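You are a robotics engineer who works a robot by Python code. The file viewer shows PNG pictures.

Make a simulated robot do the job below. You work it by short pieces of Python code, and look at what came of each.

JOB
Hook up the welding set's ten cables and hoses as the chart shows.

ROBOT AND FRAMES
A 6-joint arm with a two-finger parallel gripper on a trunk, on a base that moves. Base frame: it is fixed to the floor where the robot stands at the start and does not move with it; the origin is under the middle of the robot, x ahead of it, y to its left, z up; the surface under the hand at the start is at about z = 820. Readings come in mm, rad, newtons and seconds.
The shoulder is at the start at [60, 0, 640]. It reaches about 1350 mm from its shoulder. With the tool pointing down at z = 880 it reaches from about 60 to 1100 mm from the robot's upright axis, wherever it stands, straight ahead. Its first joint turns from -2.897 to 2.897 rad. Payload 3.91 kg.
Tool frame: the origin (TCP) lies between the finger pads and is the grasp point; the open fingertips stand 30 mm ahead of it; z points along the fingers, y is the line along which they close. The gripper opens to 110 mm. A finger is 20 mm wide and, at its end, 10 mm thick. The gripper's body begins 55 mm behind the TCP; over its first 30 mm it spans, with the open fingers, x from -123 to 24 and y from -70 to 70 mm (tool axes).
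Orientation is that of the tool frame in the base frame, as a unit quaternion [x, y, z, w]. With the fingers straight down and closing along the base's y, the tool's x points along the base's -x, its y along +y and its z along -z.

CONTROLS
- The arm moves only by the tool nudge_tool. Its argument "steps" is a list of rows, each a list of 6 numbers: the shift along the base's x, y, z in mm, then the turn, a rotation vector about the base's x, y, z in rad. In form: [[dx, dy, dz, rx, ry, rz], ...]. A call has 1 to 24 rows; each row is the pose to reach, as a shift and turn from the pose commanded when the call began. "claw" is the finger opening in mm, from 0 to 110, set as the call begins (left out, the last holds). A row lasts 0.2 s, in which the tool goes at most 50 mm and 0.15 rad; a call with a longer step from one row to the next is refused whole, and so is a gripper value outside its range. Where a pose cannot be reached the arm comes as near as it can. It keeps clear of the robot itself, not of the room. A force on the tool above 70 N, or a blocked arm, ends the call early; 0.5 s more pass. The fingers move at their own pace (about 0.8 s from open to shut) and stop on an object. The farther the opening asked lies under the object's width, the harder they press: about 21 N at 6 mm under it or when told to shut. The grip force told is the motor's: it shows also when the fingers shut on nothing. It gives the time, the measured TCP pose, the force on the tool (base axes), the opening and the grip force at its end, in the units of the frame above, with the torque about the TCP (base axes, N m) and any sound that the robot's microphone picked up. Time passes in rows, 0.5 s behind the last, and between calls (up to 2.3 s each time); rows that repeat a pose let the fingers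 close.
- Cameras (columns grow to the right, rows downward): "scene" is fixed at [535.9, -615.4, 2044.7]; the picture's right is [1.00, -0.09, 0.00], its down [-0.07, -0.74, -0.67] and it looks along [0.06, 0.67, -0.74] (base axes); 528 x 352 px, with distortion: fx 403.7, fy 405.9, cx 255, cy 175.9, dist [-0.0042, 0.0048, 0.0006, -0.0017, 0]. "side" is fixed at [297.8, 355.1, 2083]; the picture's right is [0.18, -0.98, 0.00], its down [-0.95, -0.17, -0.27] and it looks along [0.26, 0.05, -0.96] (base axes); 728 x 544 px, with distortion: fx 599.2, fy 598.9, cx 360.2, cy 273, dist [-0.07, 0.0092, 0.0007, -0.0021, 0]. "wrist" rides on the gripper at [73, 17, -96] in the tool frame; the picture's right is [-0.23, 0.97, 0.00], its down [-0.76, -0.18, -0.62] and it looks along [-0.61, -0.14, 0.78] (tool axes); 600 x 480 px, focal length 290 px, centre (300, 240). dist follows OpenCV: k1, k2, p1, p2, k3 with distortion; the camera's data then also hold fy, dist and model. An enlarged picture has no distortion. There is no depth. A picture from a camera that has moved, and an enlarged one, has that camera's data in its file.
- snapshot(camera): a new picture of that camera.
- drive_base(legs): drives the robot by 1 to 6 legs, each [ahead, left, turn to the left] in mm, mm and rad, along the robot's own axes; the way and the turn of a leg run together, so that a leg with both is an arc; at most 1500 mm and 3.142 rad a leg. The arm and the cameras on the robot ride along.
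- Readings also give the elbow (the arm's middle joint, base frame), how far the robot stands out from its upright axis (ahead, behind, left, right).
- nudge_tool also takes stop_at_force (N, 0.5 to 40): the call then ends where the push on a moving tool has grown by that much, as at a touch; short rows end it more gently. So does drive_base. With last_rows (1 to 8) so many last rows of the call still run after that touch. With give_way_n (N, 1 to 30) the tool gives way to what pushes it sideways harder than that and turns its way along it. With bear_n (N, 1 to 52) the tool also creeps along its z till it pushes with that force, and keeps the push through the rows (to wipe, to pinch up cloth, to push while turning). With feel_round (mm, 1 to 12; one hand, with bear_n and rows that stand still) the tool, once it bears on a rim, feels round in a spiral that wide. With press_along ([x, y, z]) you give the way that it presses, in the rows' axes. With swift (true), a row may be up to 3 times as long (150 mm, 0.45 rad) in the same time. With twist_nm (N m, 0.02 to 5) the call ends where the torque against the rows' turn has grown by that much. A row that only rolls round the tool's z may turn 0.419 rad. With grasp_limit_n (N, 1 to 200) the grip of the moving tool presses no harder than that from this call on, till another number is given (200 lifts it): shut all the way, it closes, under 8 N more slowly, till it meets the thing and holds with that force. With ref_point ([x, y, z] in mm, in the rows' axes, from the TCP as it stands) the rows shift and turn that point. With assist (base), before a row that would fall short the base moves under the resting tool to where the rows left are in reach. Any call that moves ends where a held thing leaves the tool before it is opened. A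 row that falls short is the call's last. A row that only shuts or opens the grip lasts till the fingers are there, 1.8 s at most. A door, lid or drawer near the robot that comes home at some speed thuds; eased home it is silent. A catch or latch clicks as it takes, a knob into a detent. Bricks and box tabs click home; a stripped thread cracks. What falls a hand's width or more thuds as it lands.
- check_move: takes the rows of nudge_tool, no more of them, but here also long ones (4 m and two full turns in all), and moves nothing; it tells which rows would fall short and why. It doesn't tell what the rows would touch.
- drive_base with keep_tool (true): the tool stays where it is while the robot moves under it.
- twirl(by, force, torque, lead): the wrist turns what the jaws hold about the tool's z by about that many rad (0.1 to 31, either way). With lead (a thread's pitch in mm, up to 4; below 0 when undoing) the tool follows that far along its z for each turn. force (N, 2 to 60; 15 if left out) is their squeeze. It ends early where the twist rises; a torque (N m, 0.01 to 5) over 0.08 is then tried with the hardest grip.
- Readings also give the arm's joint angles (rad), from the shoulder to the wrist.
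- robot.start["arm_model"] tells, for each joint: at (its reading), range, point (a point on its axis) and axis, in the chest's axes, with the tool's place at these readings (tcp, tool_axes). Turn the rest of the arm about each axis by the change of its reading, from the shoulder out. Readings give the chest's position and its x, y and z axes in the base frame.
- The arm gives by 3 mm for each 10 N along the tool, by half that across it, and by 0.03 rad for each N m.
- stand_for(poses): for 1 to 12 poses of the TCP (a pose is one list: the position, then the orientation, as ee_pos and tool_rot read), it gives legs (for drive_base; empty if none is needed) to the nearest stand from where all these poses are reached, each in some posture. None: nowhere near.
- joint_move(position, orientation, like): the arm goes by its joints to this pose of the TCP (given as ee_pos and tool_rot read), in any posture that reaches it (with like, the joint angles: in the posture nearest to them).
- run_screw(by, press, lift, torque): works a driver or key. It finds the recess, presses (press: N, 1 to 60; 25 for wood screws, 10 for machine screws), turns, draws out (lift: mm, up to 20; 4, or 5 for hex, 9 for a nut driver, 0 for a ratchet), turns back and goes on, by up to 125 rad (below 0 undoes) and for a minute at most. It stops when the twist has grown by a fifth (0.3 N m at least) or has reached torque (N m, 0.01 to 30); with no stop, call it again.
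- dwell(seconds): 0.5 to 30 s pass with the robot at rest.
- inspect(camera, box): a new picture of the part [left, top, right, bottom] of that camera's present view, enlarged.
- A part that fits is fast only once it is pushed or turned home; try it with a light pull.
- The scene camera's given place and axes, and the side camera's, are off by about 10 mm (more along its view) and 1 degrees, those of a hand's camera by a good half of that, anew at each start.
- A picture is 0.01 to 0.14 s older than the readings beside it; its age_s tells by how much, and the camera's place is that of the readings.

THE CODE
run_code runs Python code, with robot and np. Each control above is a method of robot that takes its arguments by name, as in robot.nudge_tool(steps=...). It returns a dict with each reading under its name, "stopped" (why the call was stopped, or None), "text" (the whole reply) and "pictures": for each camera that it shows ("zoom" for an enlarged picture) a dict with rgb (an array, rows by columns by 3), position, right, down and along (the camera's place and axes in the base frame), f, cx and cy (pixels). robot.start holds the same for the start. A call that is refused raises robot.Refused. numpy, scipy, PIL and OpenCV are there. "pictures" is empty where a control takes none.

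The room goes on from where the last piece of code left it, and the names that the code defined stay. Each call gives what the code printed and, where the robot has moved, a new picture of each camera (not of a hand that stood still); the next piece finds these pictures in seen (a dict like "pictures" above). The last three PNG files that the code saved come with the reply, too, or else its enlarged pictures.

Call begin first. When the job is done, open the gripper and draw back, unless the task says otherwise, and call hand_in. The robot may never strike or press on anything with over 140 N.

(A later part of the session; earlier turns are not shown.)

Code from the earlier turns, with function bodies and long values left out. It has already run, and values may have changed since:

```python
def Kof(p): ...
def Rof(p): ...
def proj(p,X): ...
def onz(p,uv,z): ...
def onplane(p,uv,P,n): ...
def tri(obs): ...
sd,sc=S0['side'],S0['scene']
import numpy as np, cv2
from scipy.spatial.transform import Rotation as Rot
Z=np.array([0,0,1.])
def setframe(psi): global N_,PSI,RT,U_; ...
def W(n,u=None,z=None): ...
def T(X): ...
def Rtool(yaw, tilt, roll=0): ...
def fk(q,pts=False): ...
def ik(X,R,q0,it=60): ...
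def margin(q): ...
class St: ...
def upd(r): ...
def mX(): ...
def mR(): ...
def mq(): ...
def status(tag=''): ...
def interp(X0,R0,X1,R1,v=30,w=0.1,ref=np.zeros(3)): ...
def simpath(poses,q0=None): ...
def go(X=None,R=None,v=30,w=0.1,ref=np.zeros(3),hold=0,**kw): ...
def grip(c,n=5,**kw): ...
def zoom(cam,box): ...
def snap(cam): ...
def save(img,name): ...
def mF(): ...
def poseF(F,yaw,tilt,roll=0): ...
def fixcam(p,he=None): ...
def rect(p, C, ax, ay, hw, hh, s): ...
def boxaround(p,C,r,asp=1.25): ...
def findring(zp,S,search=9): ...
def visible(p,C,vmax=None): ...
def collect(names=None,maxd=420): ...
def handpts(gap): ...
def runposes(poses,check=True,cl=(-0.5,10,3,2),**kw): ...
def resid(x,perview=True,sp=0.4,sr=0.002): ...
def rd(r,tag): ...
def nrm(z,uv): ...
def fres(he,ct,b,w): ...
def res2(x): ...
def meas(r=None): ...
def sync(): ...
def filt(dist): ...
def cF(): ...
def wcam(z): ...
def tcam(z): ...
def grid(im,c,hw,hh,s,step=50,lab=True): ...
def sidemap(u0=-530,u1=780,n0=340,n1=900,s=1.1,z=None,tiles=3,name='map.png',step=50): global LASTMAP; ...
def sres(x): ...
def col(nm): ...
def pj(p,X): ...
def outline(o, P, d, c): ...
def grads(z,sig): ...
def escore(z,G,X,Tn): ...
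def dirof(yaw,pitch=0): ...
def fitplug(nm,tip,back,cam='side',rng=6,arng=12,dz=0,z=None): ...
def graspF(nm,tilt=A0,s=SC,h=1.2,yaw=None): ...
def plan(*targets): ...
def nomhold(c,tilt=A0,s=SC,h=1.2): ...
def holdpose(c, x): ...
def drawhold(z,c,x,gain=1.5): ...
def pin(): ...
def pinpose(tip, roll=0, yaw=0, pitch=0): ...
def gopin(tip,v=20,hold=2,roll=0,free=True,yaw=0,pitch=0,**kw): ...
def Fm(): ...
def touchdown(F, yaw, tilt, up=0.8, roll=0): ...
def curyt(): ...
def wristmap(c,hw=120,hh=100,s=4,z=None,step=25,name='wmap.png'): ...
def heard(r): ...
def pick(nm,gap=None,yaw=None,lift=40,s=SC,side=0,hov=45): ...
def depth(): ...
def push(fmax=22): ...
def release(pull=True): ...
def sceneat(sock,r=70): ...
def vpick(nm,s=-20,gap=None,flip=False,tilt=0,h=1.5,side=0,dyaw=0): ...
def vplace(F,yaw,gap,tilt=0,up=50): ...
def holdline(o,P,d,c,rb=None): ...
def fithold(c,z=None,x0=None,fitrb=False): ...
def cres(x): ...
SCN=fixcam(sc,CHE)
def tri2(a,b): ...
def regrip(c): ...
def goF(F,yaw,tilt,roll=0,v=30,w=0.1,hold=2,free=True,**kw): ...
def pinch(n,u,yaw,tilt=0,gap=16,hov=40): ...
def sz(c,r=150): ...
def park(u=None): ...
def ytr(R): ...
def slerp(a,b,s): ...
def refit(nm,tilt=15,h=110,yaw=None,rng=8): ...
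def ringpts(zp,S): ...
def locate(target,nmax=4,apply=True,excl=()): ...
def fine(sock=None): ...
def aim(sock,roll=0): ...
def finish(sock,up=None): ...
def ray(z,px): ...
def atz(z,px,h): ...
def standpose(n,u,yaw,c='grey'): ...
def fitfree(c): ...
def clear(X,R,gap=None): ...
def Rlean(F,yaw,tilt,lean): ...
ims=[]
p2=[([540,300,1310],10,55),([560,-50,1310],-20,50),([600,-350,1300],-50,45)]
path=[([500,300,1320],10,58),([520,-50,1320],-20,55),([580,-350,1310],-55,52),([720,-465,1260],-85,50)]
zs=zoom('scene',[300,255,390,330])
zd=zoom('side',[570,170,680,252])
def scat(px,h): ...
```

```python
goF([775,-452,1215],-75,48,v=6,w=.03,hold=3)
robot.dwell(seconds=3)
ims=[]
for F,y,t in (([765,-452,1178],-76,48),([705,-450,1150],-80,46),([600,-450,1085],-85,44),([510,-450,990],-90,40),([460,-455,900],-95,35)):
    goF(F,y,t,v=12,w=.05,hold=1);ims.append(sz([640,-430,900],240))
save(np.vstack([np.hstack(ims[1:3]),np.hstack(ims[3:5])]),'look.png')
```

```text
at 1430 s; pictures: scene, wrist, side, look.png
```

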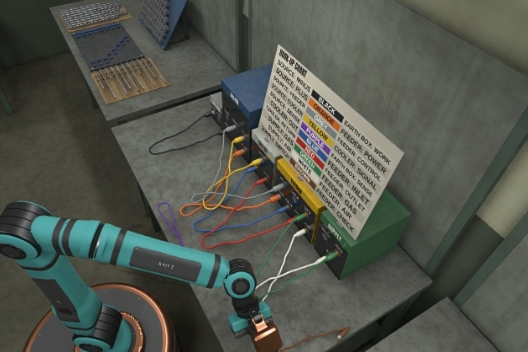

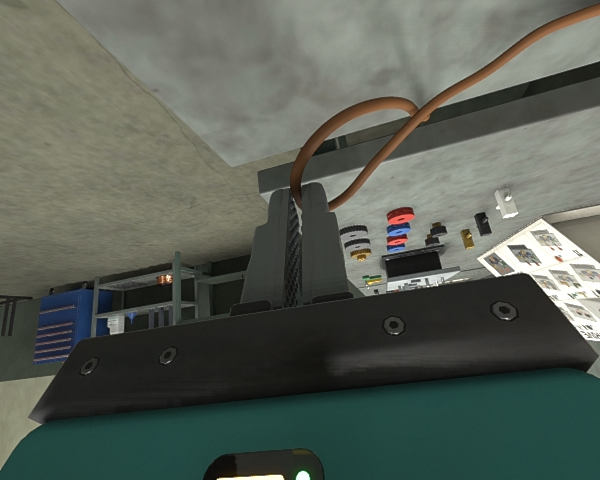

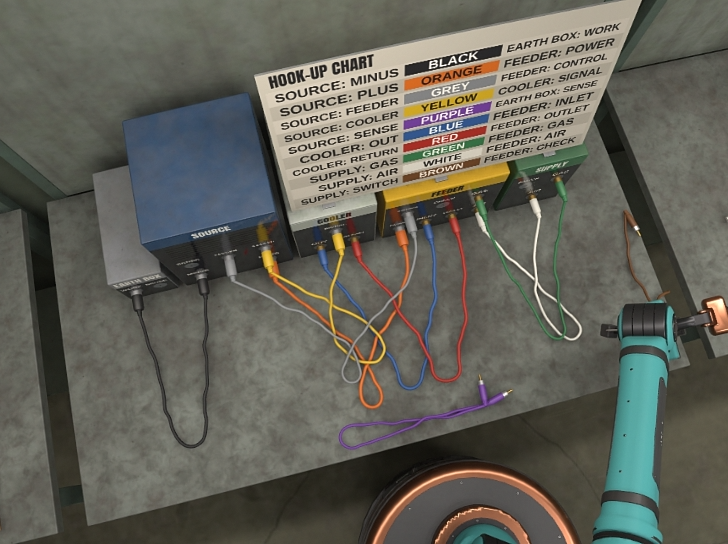

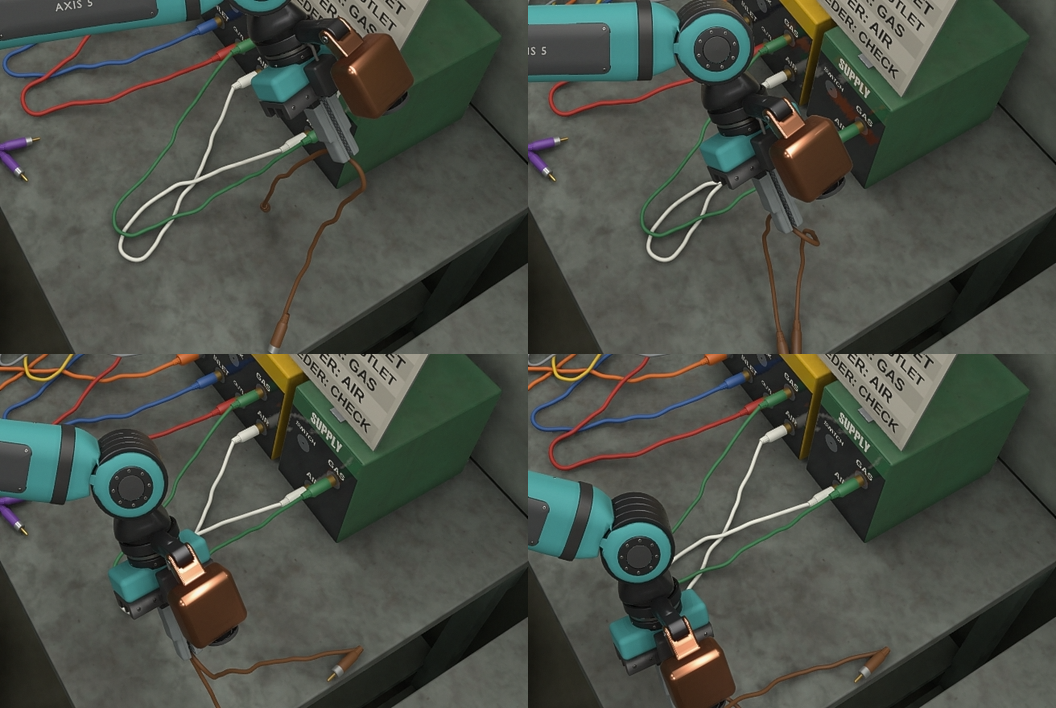

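```python
status()
ims=[]
for F,y,t in (([510,-480,990],-92,38),([570,-505,1090],-88,44),([610,-505,1180],-85,48),([640,-490,1260],-80,50)):
    r=goF(F,y,t,v=10,w=.05,hold=2,stop_at_force=2.5);print(Fm().round(1),r['stopped']);ims.append(sz([620,-470,900],240))
    if r['stopped']: break
save(np.hstack(ims),'look.png')
```

```text
t 1430.0 T [ 462.  -438.6  925.6] err [ 0.5 -0.7  1. ] [-0.3   0.07 -0.02] F [-0.1 -0.1  1. ] M [-0.03  0.   -0.06] gap 4.8 20.7 q [ 0.2  -0.12  2.03 -0.64  0.99  1.34] 
[ 0.5  0.1 -0.1] None
[-0.  -0.3 -0.3] None
[-0.3  0.2 -0.2] None
[-0.2  0.  -0.5] None
at 1449 s; pictures: scene, wrist, side
```

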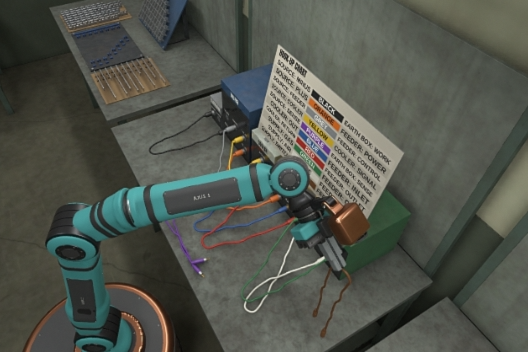

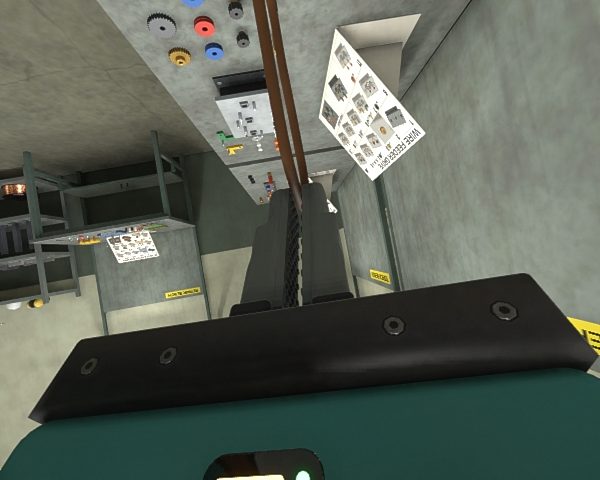

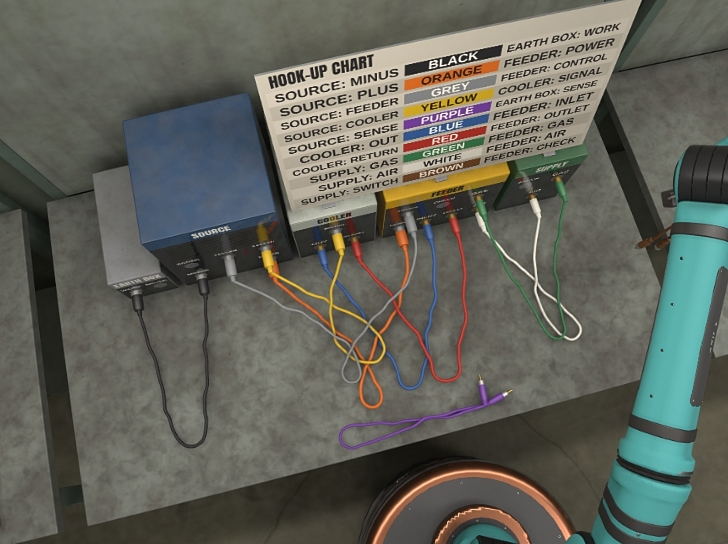

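```python
goF([700,-420,1250],-78,50,v=8,w=.03,hold=0)
goF([780,-425,1240],-72,48,v=6,w=.03,hold=0)
robot.dwell(seconds=10)
zs=zoom('scene',[300,240,390,310]);zd=zoom('side',[555,150,665,232])
save(zs['rgb'],'a.png');save(zd['rgb'],'b.png')
```

```text
at 1468 s; pictures: scene, wrist, side, a.png, b.png
```

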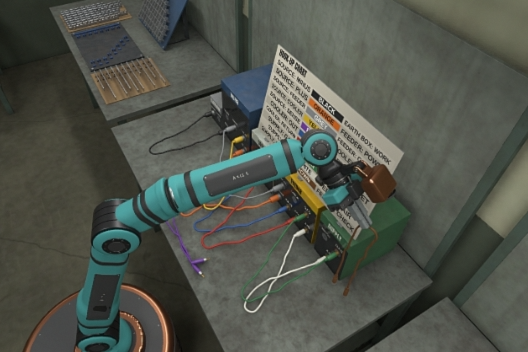

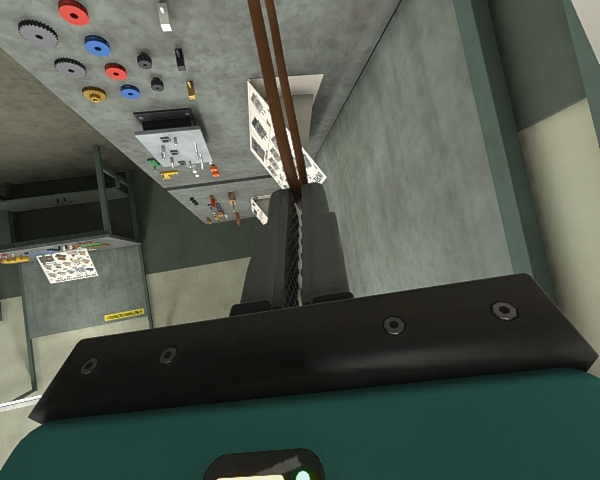

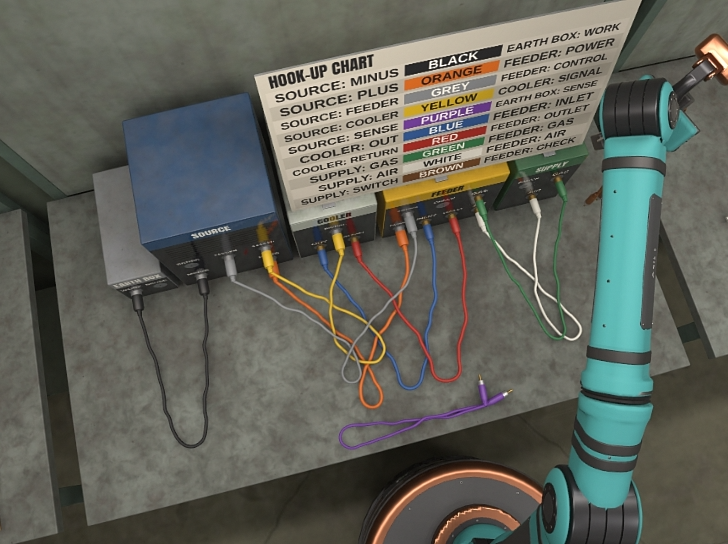

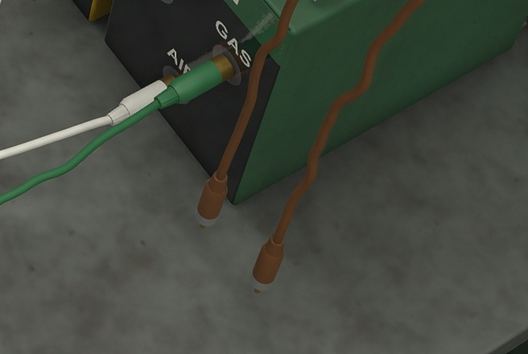

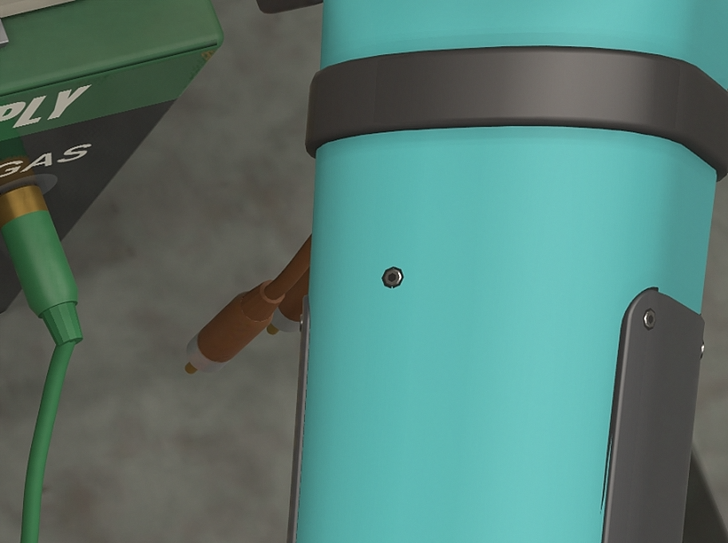

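```python
def unz(z,base,px):
    o,d=ray(z,px);return proj(base,o+d*1000)[0]
for a,b in (((189,371),(202,228)),((271,332),(256,294)),((275,290),(219,177))):
    print(tri2(unz(zd,sd,a),unz(zs,sc,b)))
```

```text
(array([ 770., -389.,  878.]), [0.2, 0.2])
(array([ 784., -434.,  852.]), [0.2, 0.2])
(array([ 769., -391.,  947.]), [0.3, 0.3])
at 1468 s; pictures: none, as the robot has not moved
```

```python
goF([790,-445,1214],-72,48,v=5,w=.03,hold=4)
ims=[]
for F,y,t in (([715,-445,1201],-74,48),([655,-445,1182],-78,48),([560,-445,1166],-84,48),([510,-445,1110],-88,46)):
    goF(F,y,t,v=8,w=.05,hold=1);ims.append(sz([700,-430,880],160))
save(np.vstack([np.hstack(ims[:2]),np.hstack(ims[2:])]),'look.png')
```

```text
at 1481 s; pictures: scene, wrist, side, look.png
```

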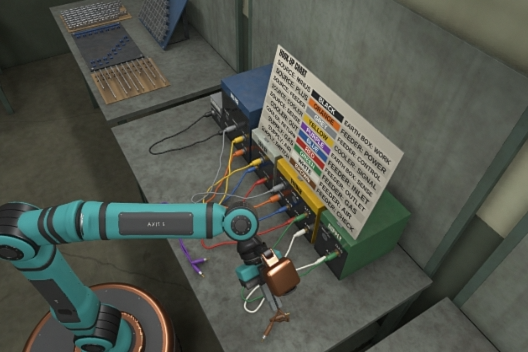

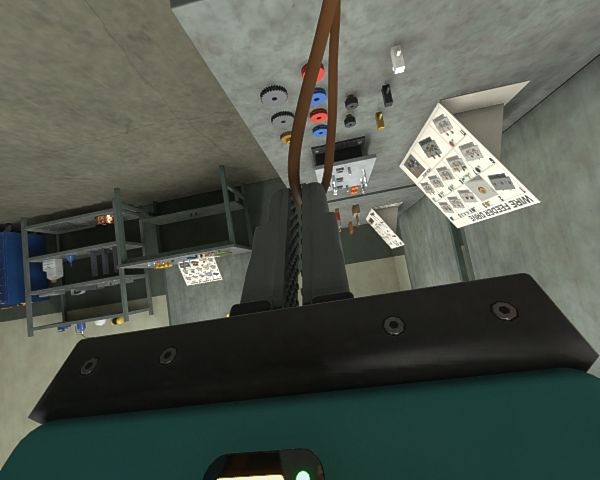

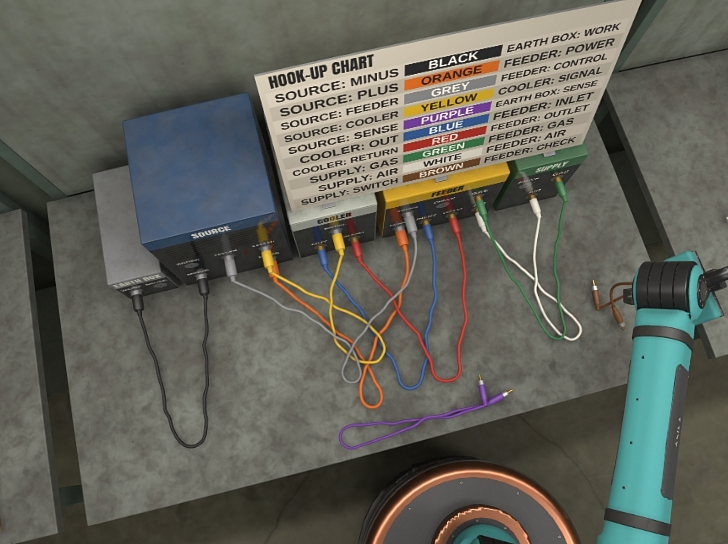

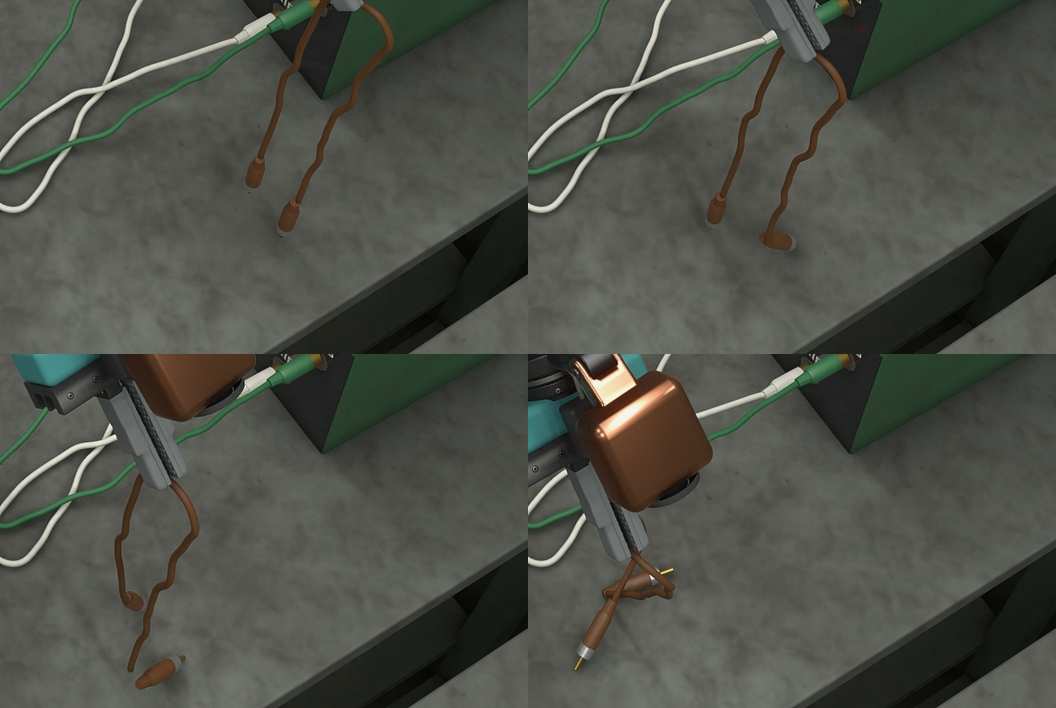

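```python
goF([540,-445,1230],-85,48,v=12,w=.05,hold=0)
goF([680,-445,1235],-78,48,v=8,w=.03,hold=0)
goF([795,-440,1222],-72,48,v=6,w=.03,hold=0)
robot.dwell(seconds=10)
ims=[sz([750,-430,880],130)]
for F,y,t in (([785,-440,1208],-72,48),([750,-440,1194],-74,48),([712,-440,1172],-76,48),([680,-440,1142],-78,48)):
    goF(F,y,t,v=6,w=.05,hold=2);ims.append(sz([750,-430,880],130))
save(np.vstack([np.hstack([ims[0],ims[2]]),np.hstack(ims[3:])]),'look.png')
```

```text
at 1511 s; pictures: scene, wrist, side, look.png
```

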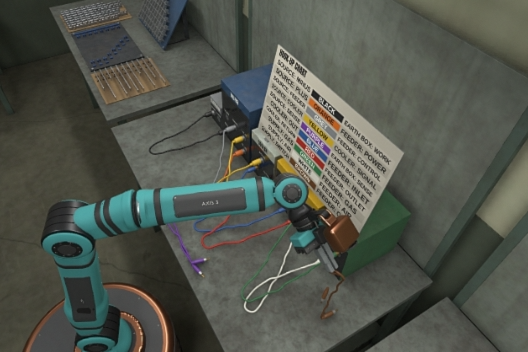

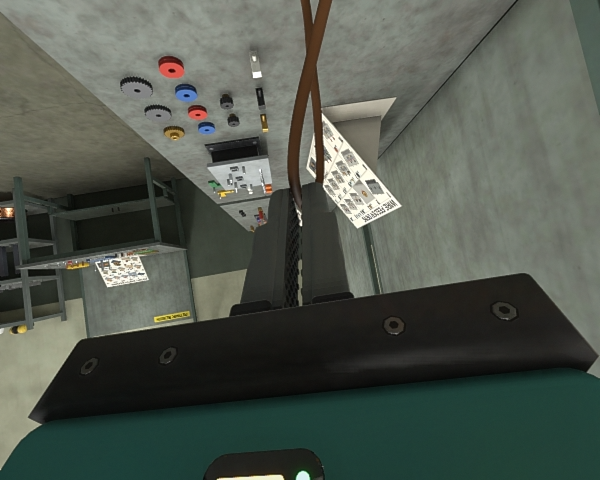

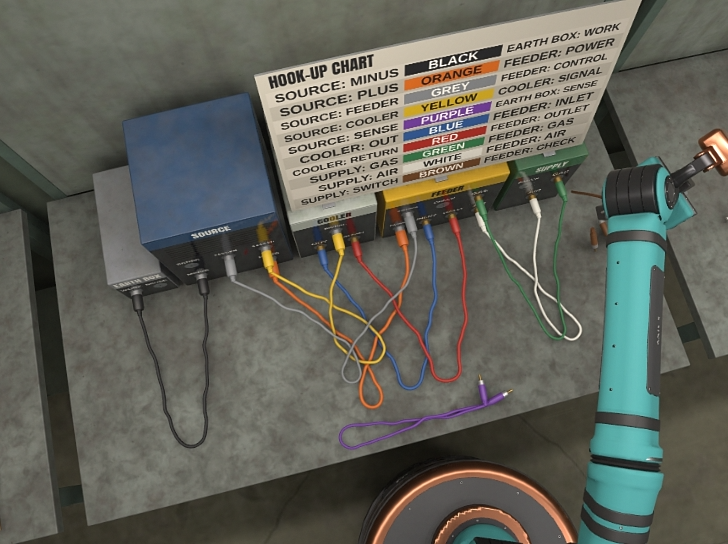

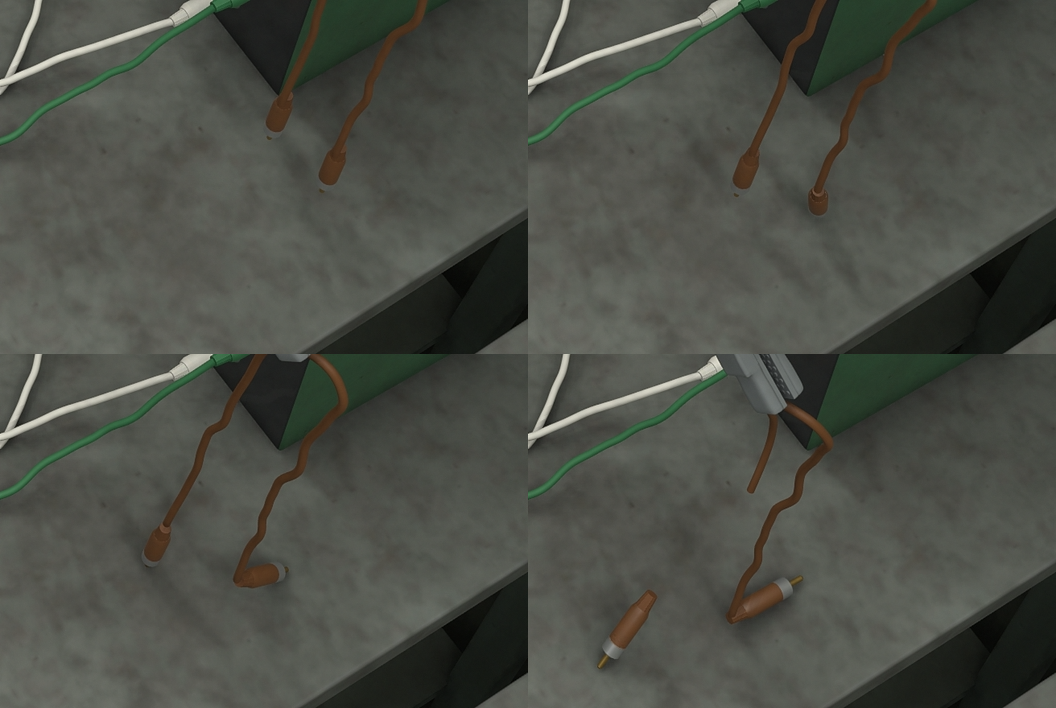

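```python
robot.dwell(seconds=2)
save(sz([720,-410,880],130),'a.png');save(zoom('side',[550,170,660,270])['rgb'],'b.png')
```

```text
at 1516 s; pictures: scene, wrist, side, a.png, b.png
```

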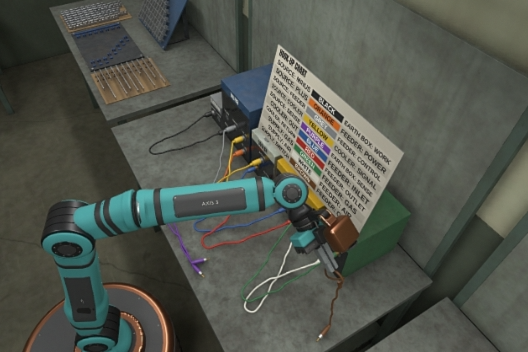

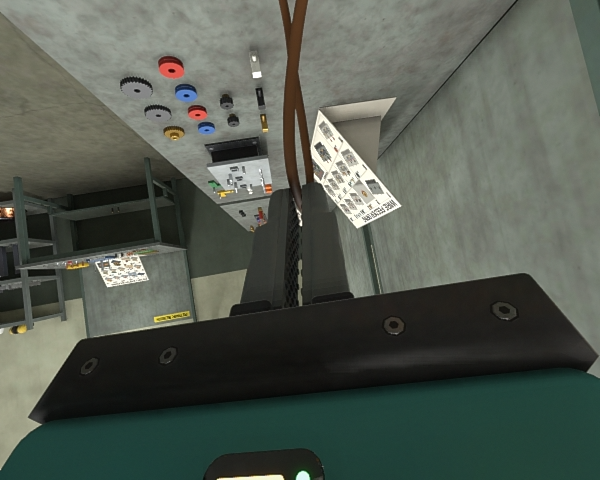

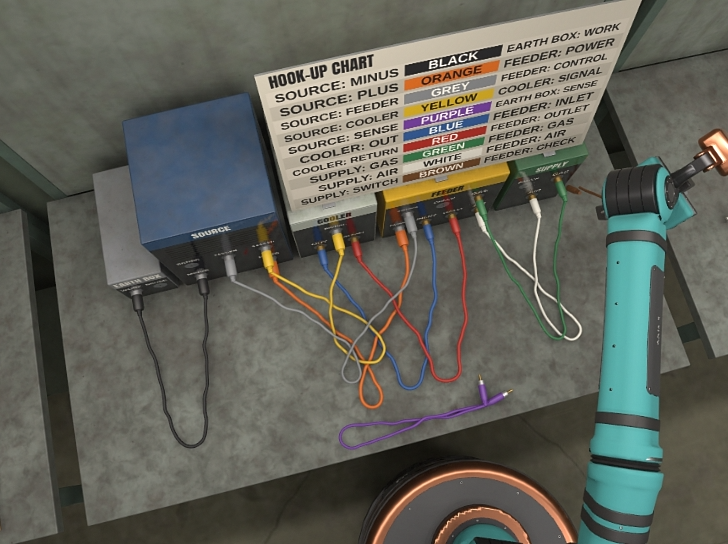

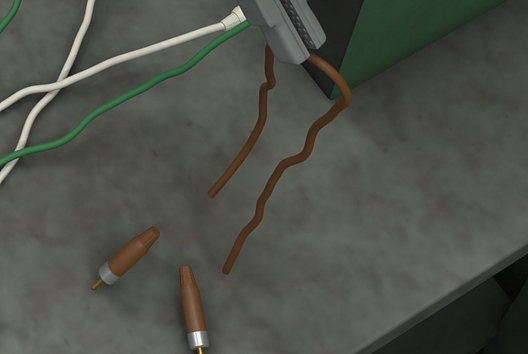

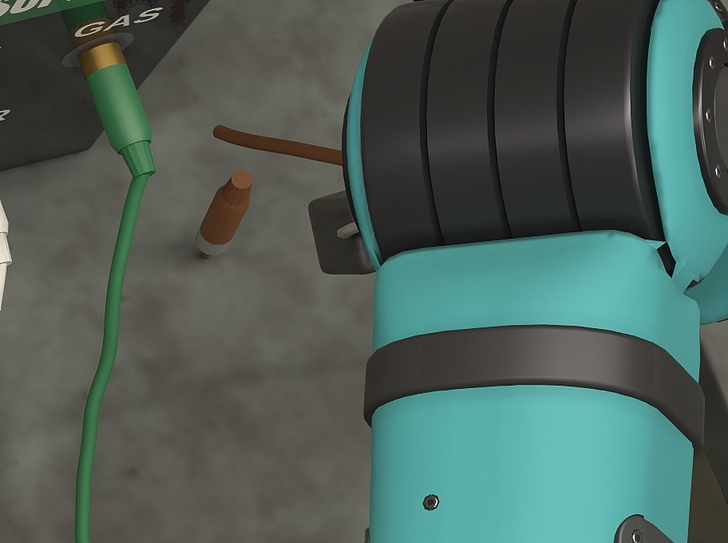

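```python
goF([680,-445,1240],-78,48,v=25,hold=2)
ims=[]
for k in range(3):
    robot.dwell(seconds=3);ims.append(sz([690,-430,920],130))
save(np.hstack(ims),'look.png');status()
```

```text
t 1519.7 T [ 676.2 -424.2 1259. ] err [ 0.5 -0.5 -0.6] [ 0.12 -0.02  0.14] F [ 0.5 -0.3  0.2] M [ 0.01  0.02 -0.01] gap 4.8 20.7 q [-0.02  0.12  1.21 -0.68  1.31  0.96]
at 1529 s; pictures: scene, wrist, side, look.png
```

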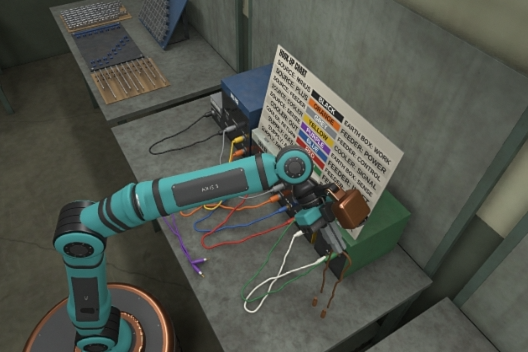

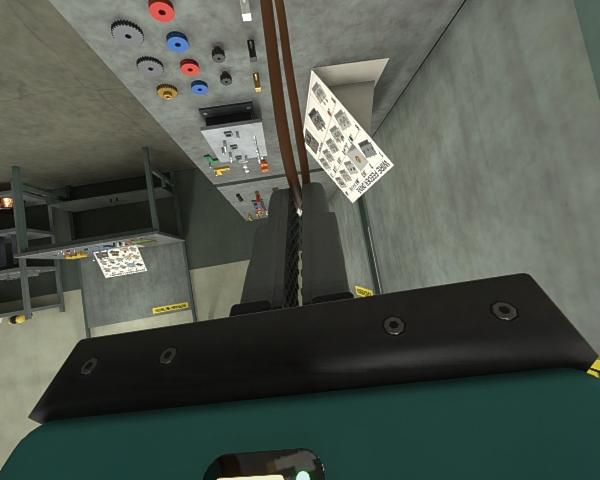

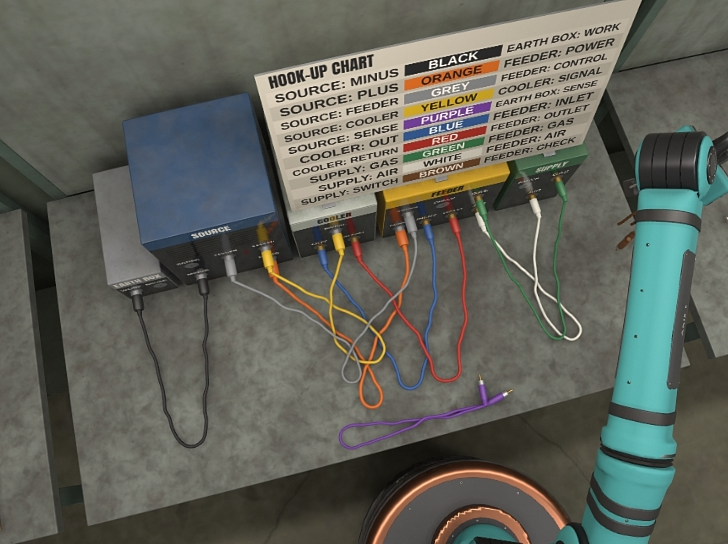

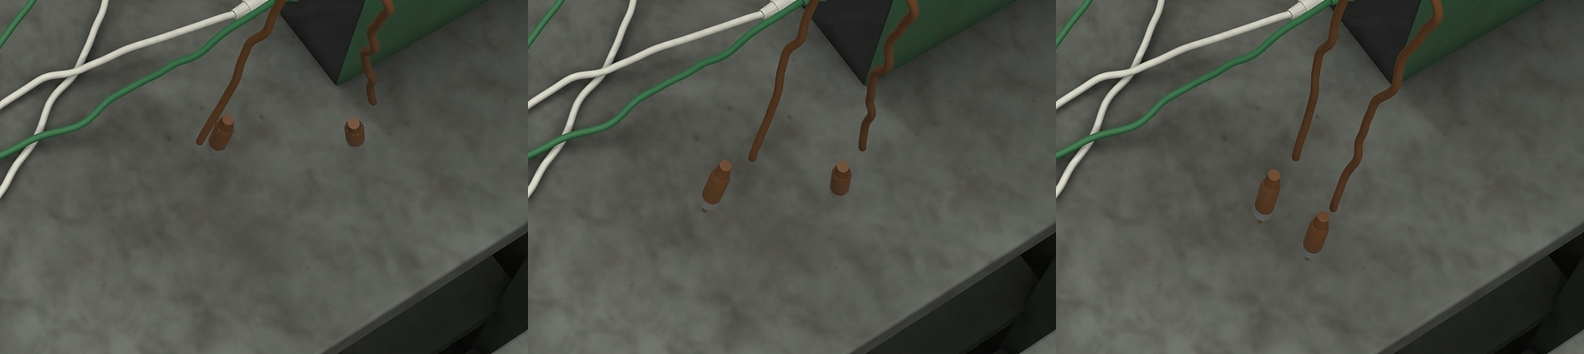

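```python
path=[([570,-350,1320],-55,52),([520,-50,1330],-15,55),([560,250,1320],30,52),([600,370,1250],60,48)]
plan(*path,([590,420,1190],62,48),([560,470,1120],65,46),([500,560,1020],75,40),([450,630,900],90,30))
for F,y,t in path: goF(F,y,t,v=14,w=.04,hold=0)
robot.dwell(seconds=15)
save(sz([600,380,950],220),'look.png')
```

```text
[ 570 -350 1320] [-55  52] margin 0.73 dq 0.07 [-0.02 -0.17  1.38 -0.48  1.14  0.58] minJ6 1.14 [425. 454. 204. 138.]
[ 520  -50 1330] [-15  55] margin 0.88 dq 0.06 [-0.51 -0.42  1.57 -0.32  1.08  0.36] minJ6 1.08 [493. 513. 275. 251.]
[ 560  250 1320] [30 52] margin 0.93 dq 0.05 [-0.91 -0.25  1.46  0.04  1.03 -0.04] minJ6 1.03 [492. 513. 252. 263.]
[ 600  370 1250] [60 48] margin 0.91 dq 0.10 [-0.91 -0.08  1.42  0.46  1.1  -0.62] minJ6 1.03 [422. 453. 210. 179.]
[ 590  420 1190] [62 48] margin 0.95 dq 0.04 [-0.99 -0.08  1.52  0.46  0.98 -0.63] minJ6 0.98 [362. 393. 213. 182.]
[ 560  470 1120] [65 46] margin 0.93 dq 0.03 [-1.09 -0.07  1.63  0.44  0.88 -0.63] minJ6 0.88 [293. 328. 227. 196.]
[ 500  560 1020] [75 40] margin 0.86 dq 0.03 [-1.25  0.01  1.71  0.42  0.83 -0.67] minJ6 0.83 [193. 244. 260. 227.]
[450 630 900] [90 30] margin 0.84 dq 0.03 [-1.36  0.14  1.72  0.4   0.88 -0.83] minJ6 0.84 [ 75. 141. 330. 278.]
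at 1566 s; pictures: scene, wrist, side, look.png
```

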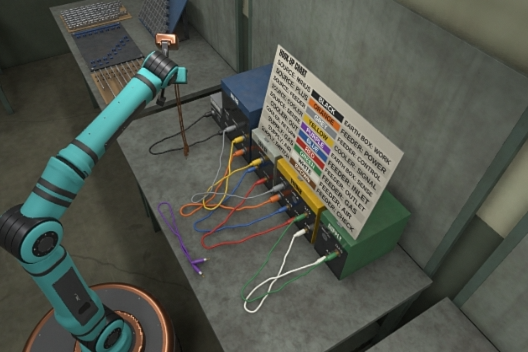

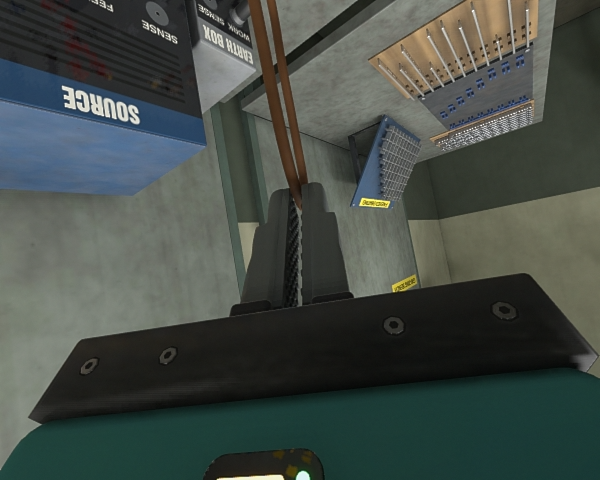

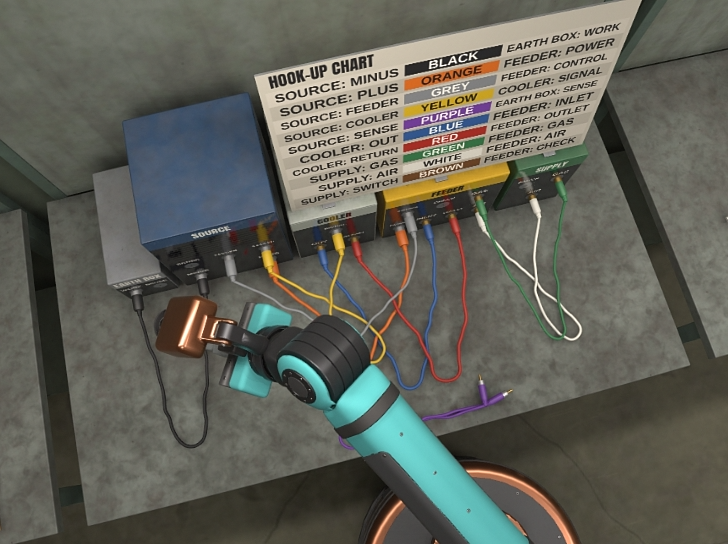

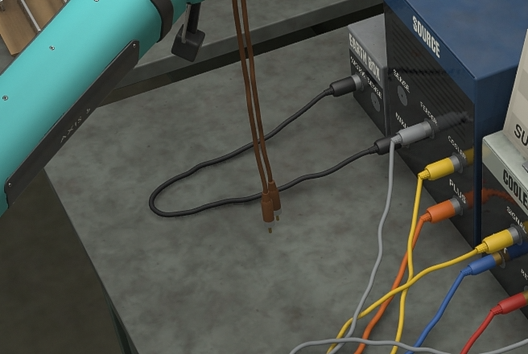

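```python
goF([610,350,1213],62,48,v=6,w=.03,hold=5)
ims=[]
for F,y,t in (([570,420,1185],64,48),([535,490,1130],68,46),([495,560,1040],78,40),([455,630,910],92,30)):
    goF(F,y,t,v=22,w=.06,hold=0);ims.append(sz([560,440,880],220))
robot.dwell(seconds=2)
save(np.vstack([np.hstack(ims[:2]),np.hstack([ims[2],sz([560,440,880],220)])]),'look.png')
```

```text
at 1581 s; pictures: scene, wrist, side, look.png
```

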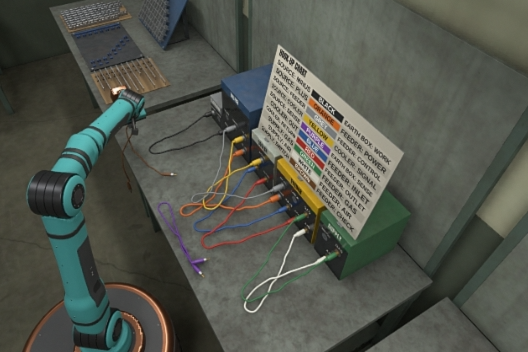

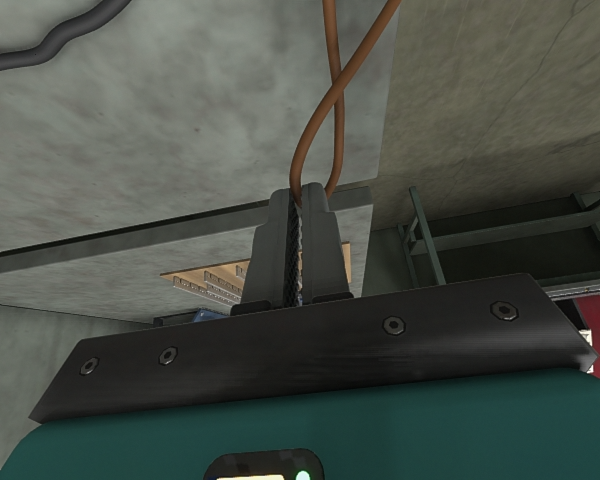

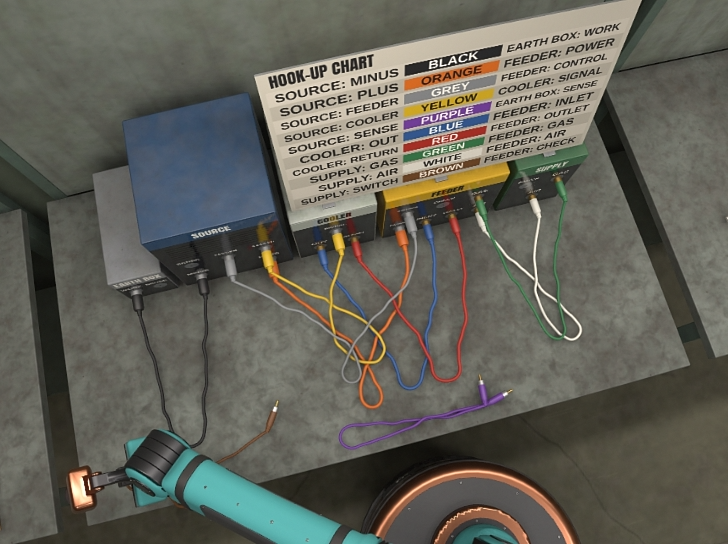

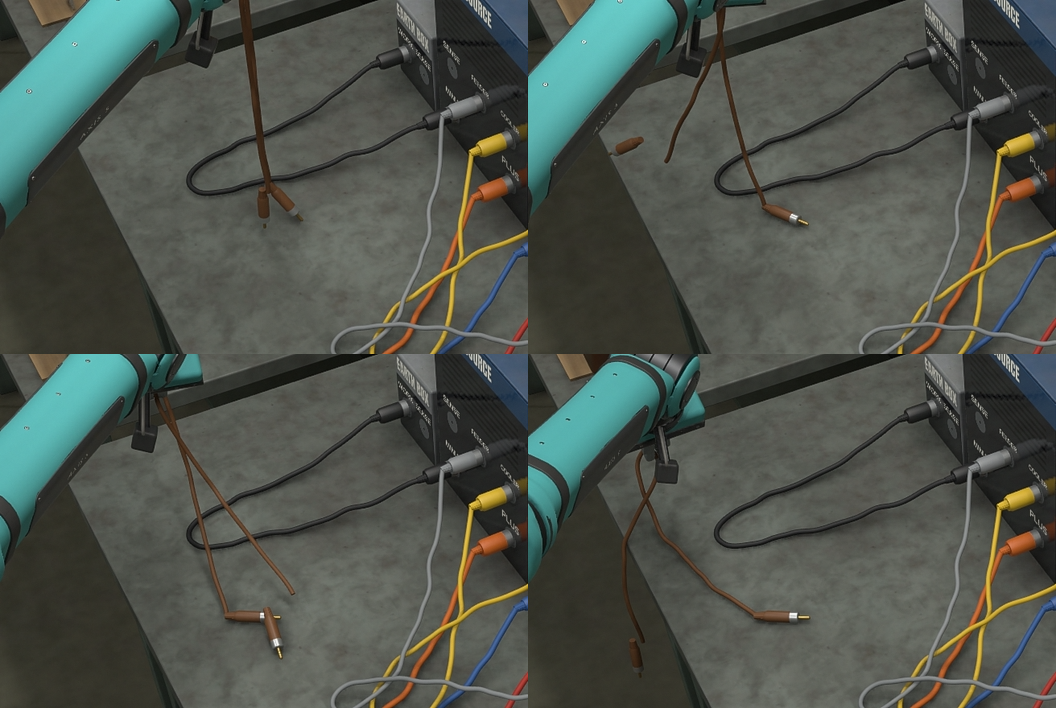

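```python
ims=[]
for F,y,t in (([540,630,960],92,28),([620,620,1000],92,25),([690,610,1020],92,22)):
    r=goF(F,y,t,v=8,w=.06,hold=3,stop_at_force=2.5);ims.append(sz([500,480,860],220));print(Fm().round(1),r['stopped'])
    if r['stopped']:break
save(np.hstack(ims),'look.png')
```

```text
[ 0.2 -0.2 -0.4] None
[-0.3  0.  -0. ] None
[-0.2 -0.1 -0.1] None
at 1596 s; pictures: scene, wrist, side, look.png
```

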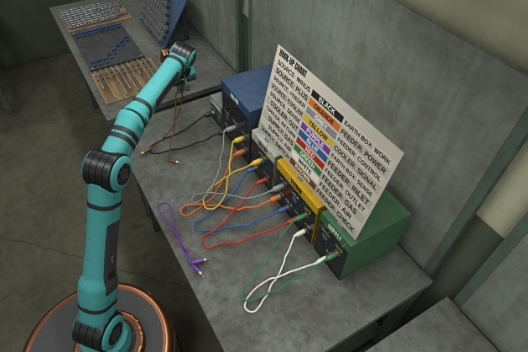

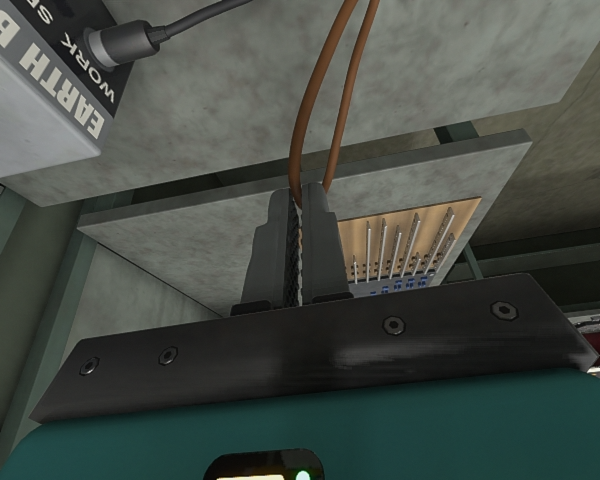

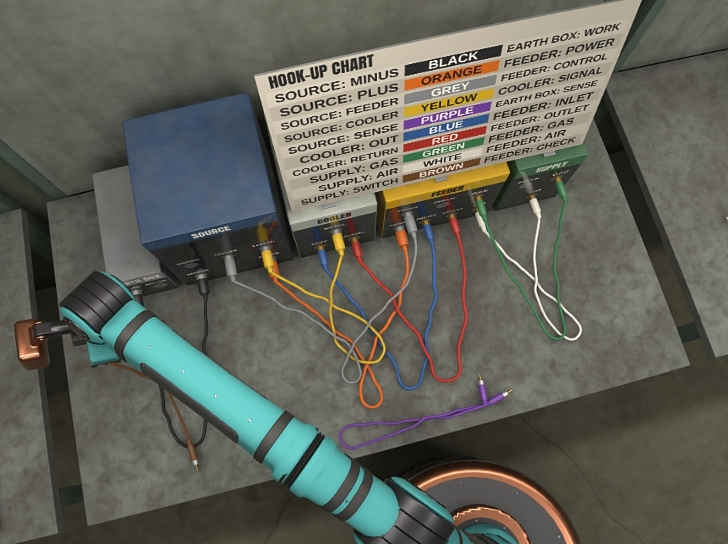

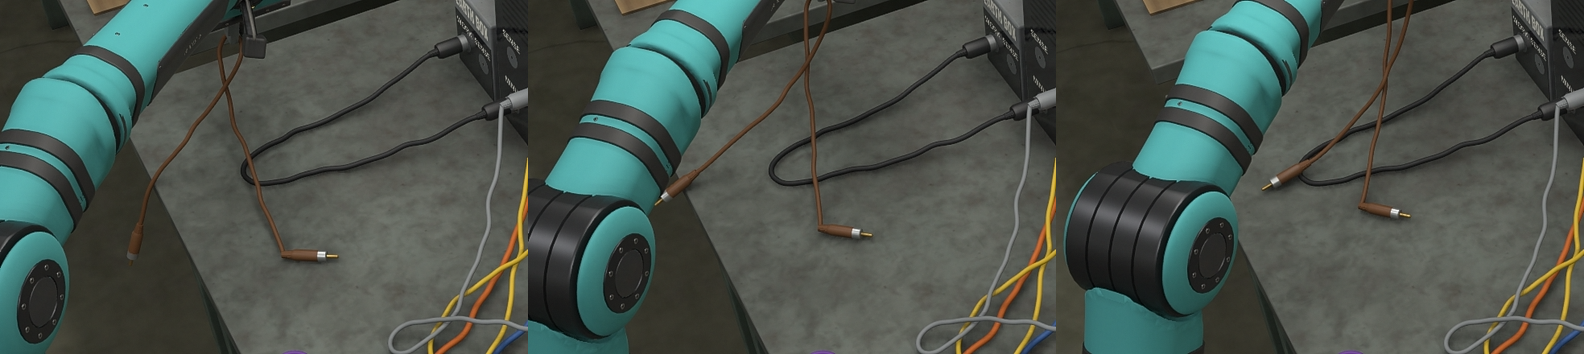

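```python
plan(([735,660,940],88,22),([752,680,850],85,22))
goF([735,660,940],88,22,v=8,hold=0)
goF([752,682,850],85,22,v=8,hold=3)
save(sz([580,560,850],220),'look.png')
```

```text
[735 660 940] [88 22] margin 0.63 dq 0.04 [-1.14  0.56  1.02  0.29  1.3  -0.85] minJ6 1.30 [116. 190. 332.  50.]
[752 680 850] [85 22] margin 0.74 dq 0.04 [-1.15  0.61  1.1   0.28  1.16 -0.83] minJ6 1.16 [ 26. 100. 315.   7.]
at 1605 s; pictures: scene, wrist, side, look.png
```

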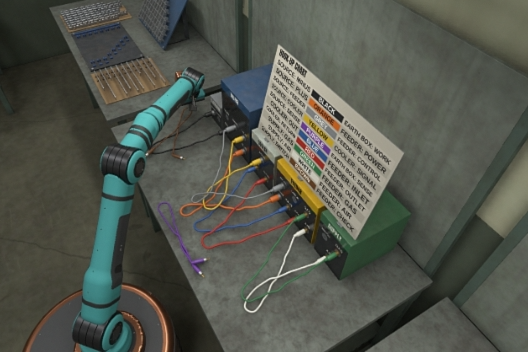

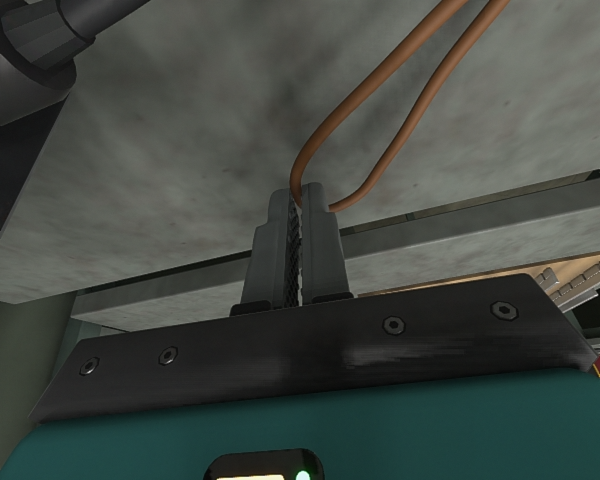

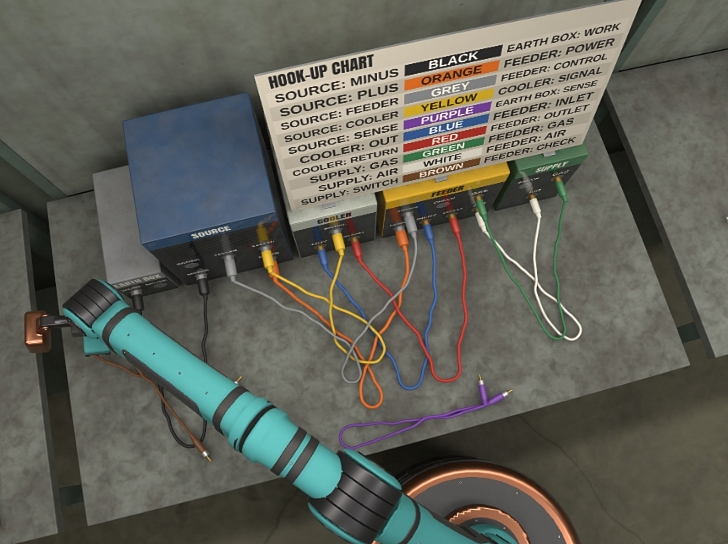

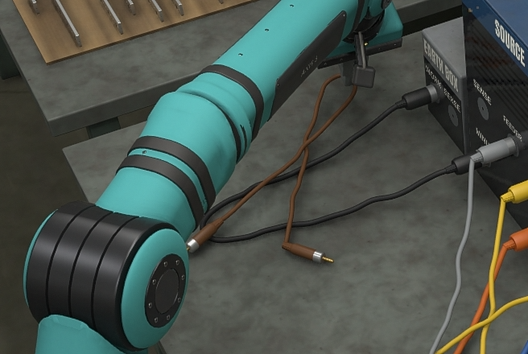

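```python
goF([750,684,842],50,22,v=6,w=.05,hold=2)
goF([750,684,831],48,22,v=3,hold=2,stop_at_force=2.5,cl=(-5,6,3,2))
a=sz([580,560,850],220)
grip(16,4,cl=(-5,6,3,2));goF([745,684,900],48,22,v=10,hold=0,cl=(-5,6,3,2))
goF([560,600,1020],20,22,v=30,hold=0)
goF([480,200,1060],-10,20,v=40,hold=1)
save(np.hstack([a,sz([580,560,850],220)]),'look.png')
m=sidemap(300,790,370,860,s=2,tiles=1,step=50)
```

```text
at 1619 s; pictures: scene, wrist, side, look.png, map.png
```

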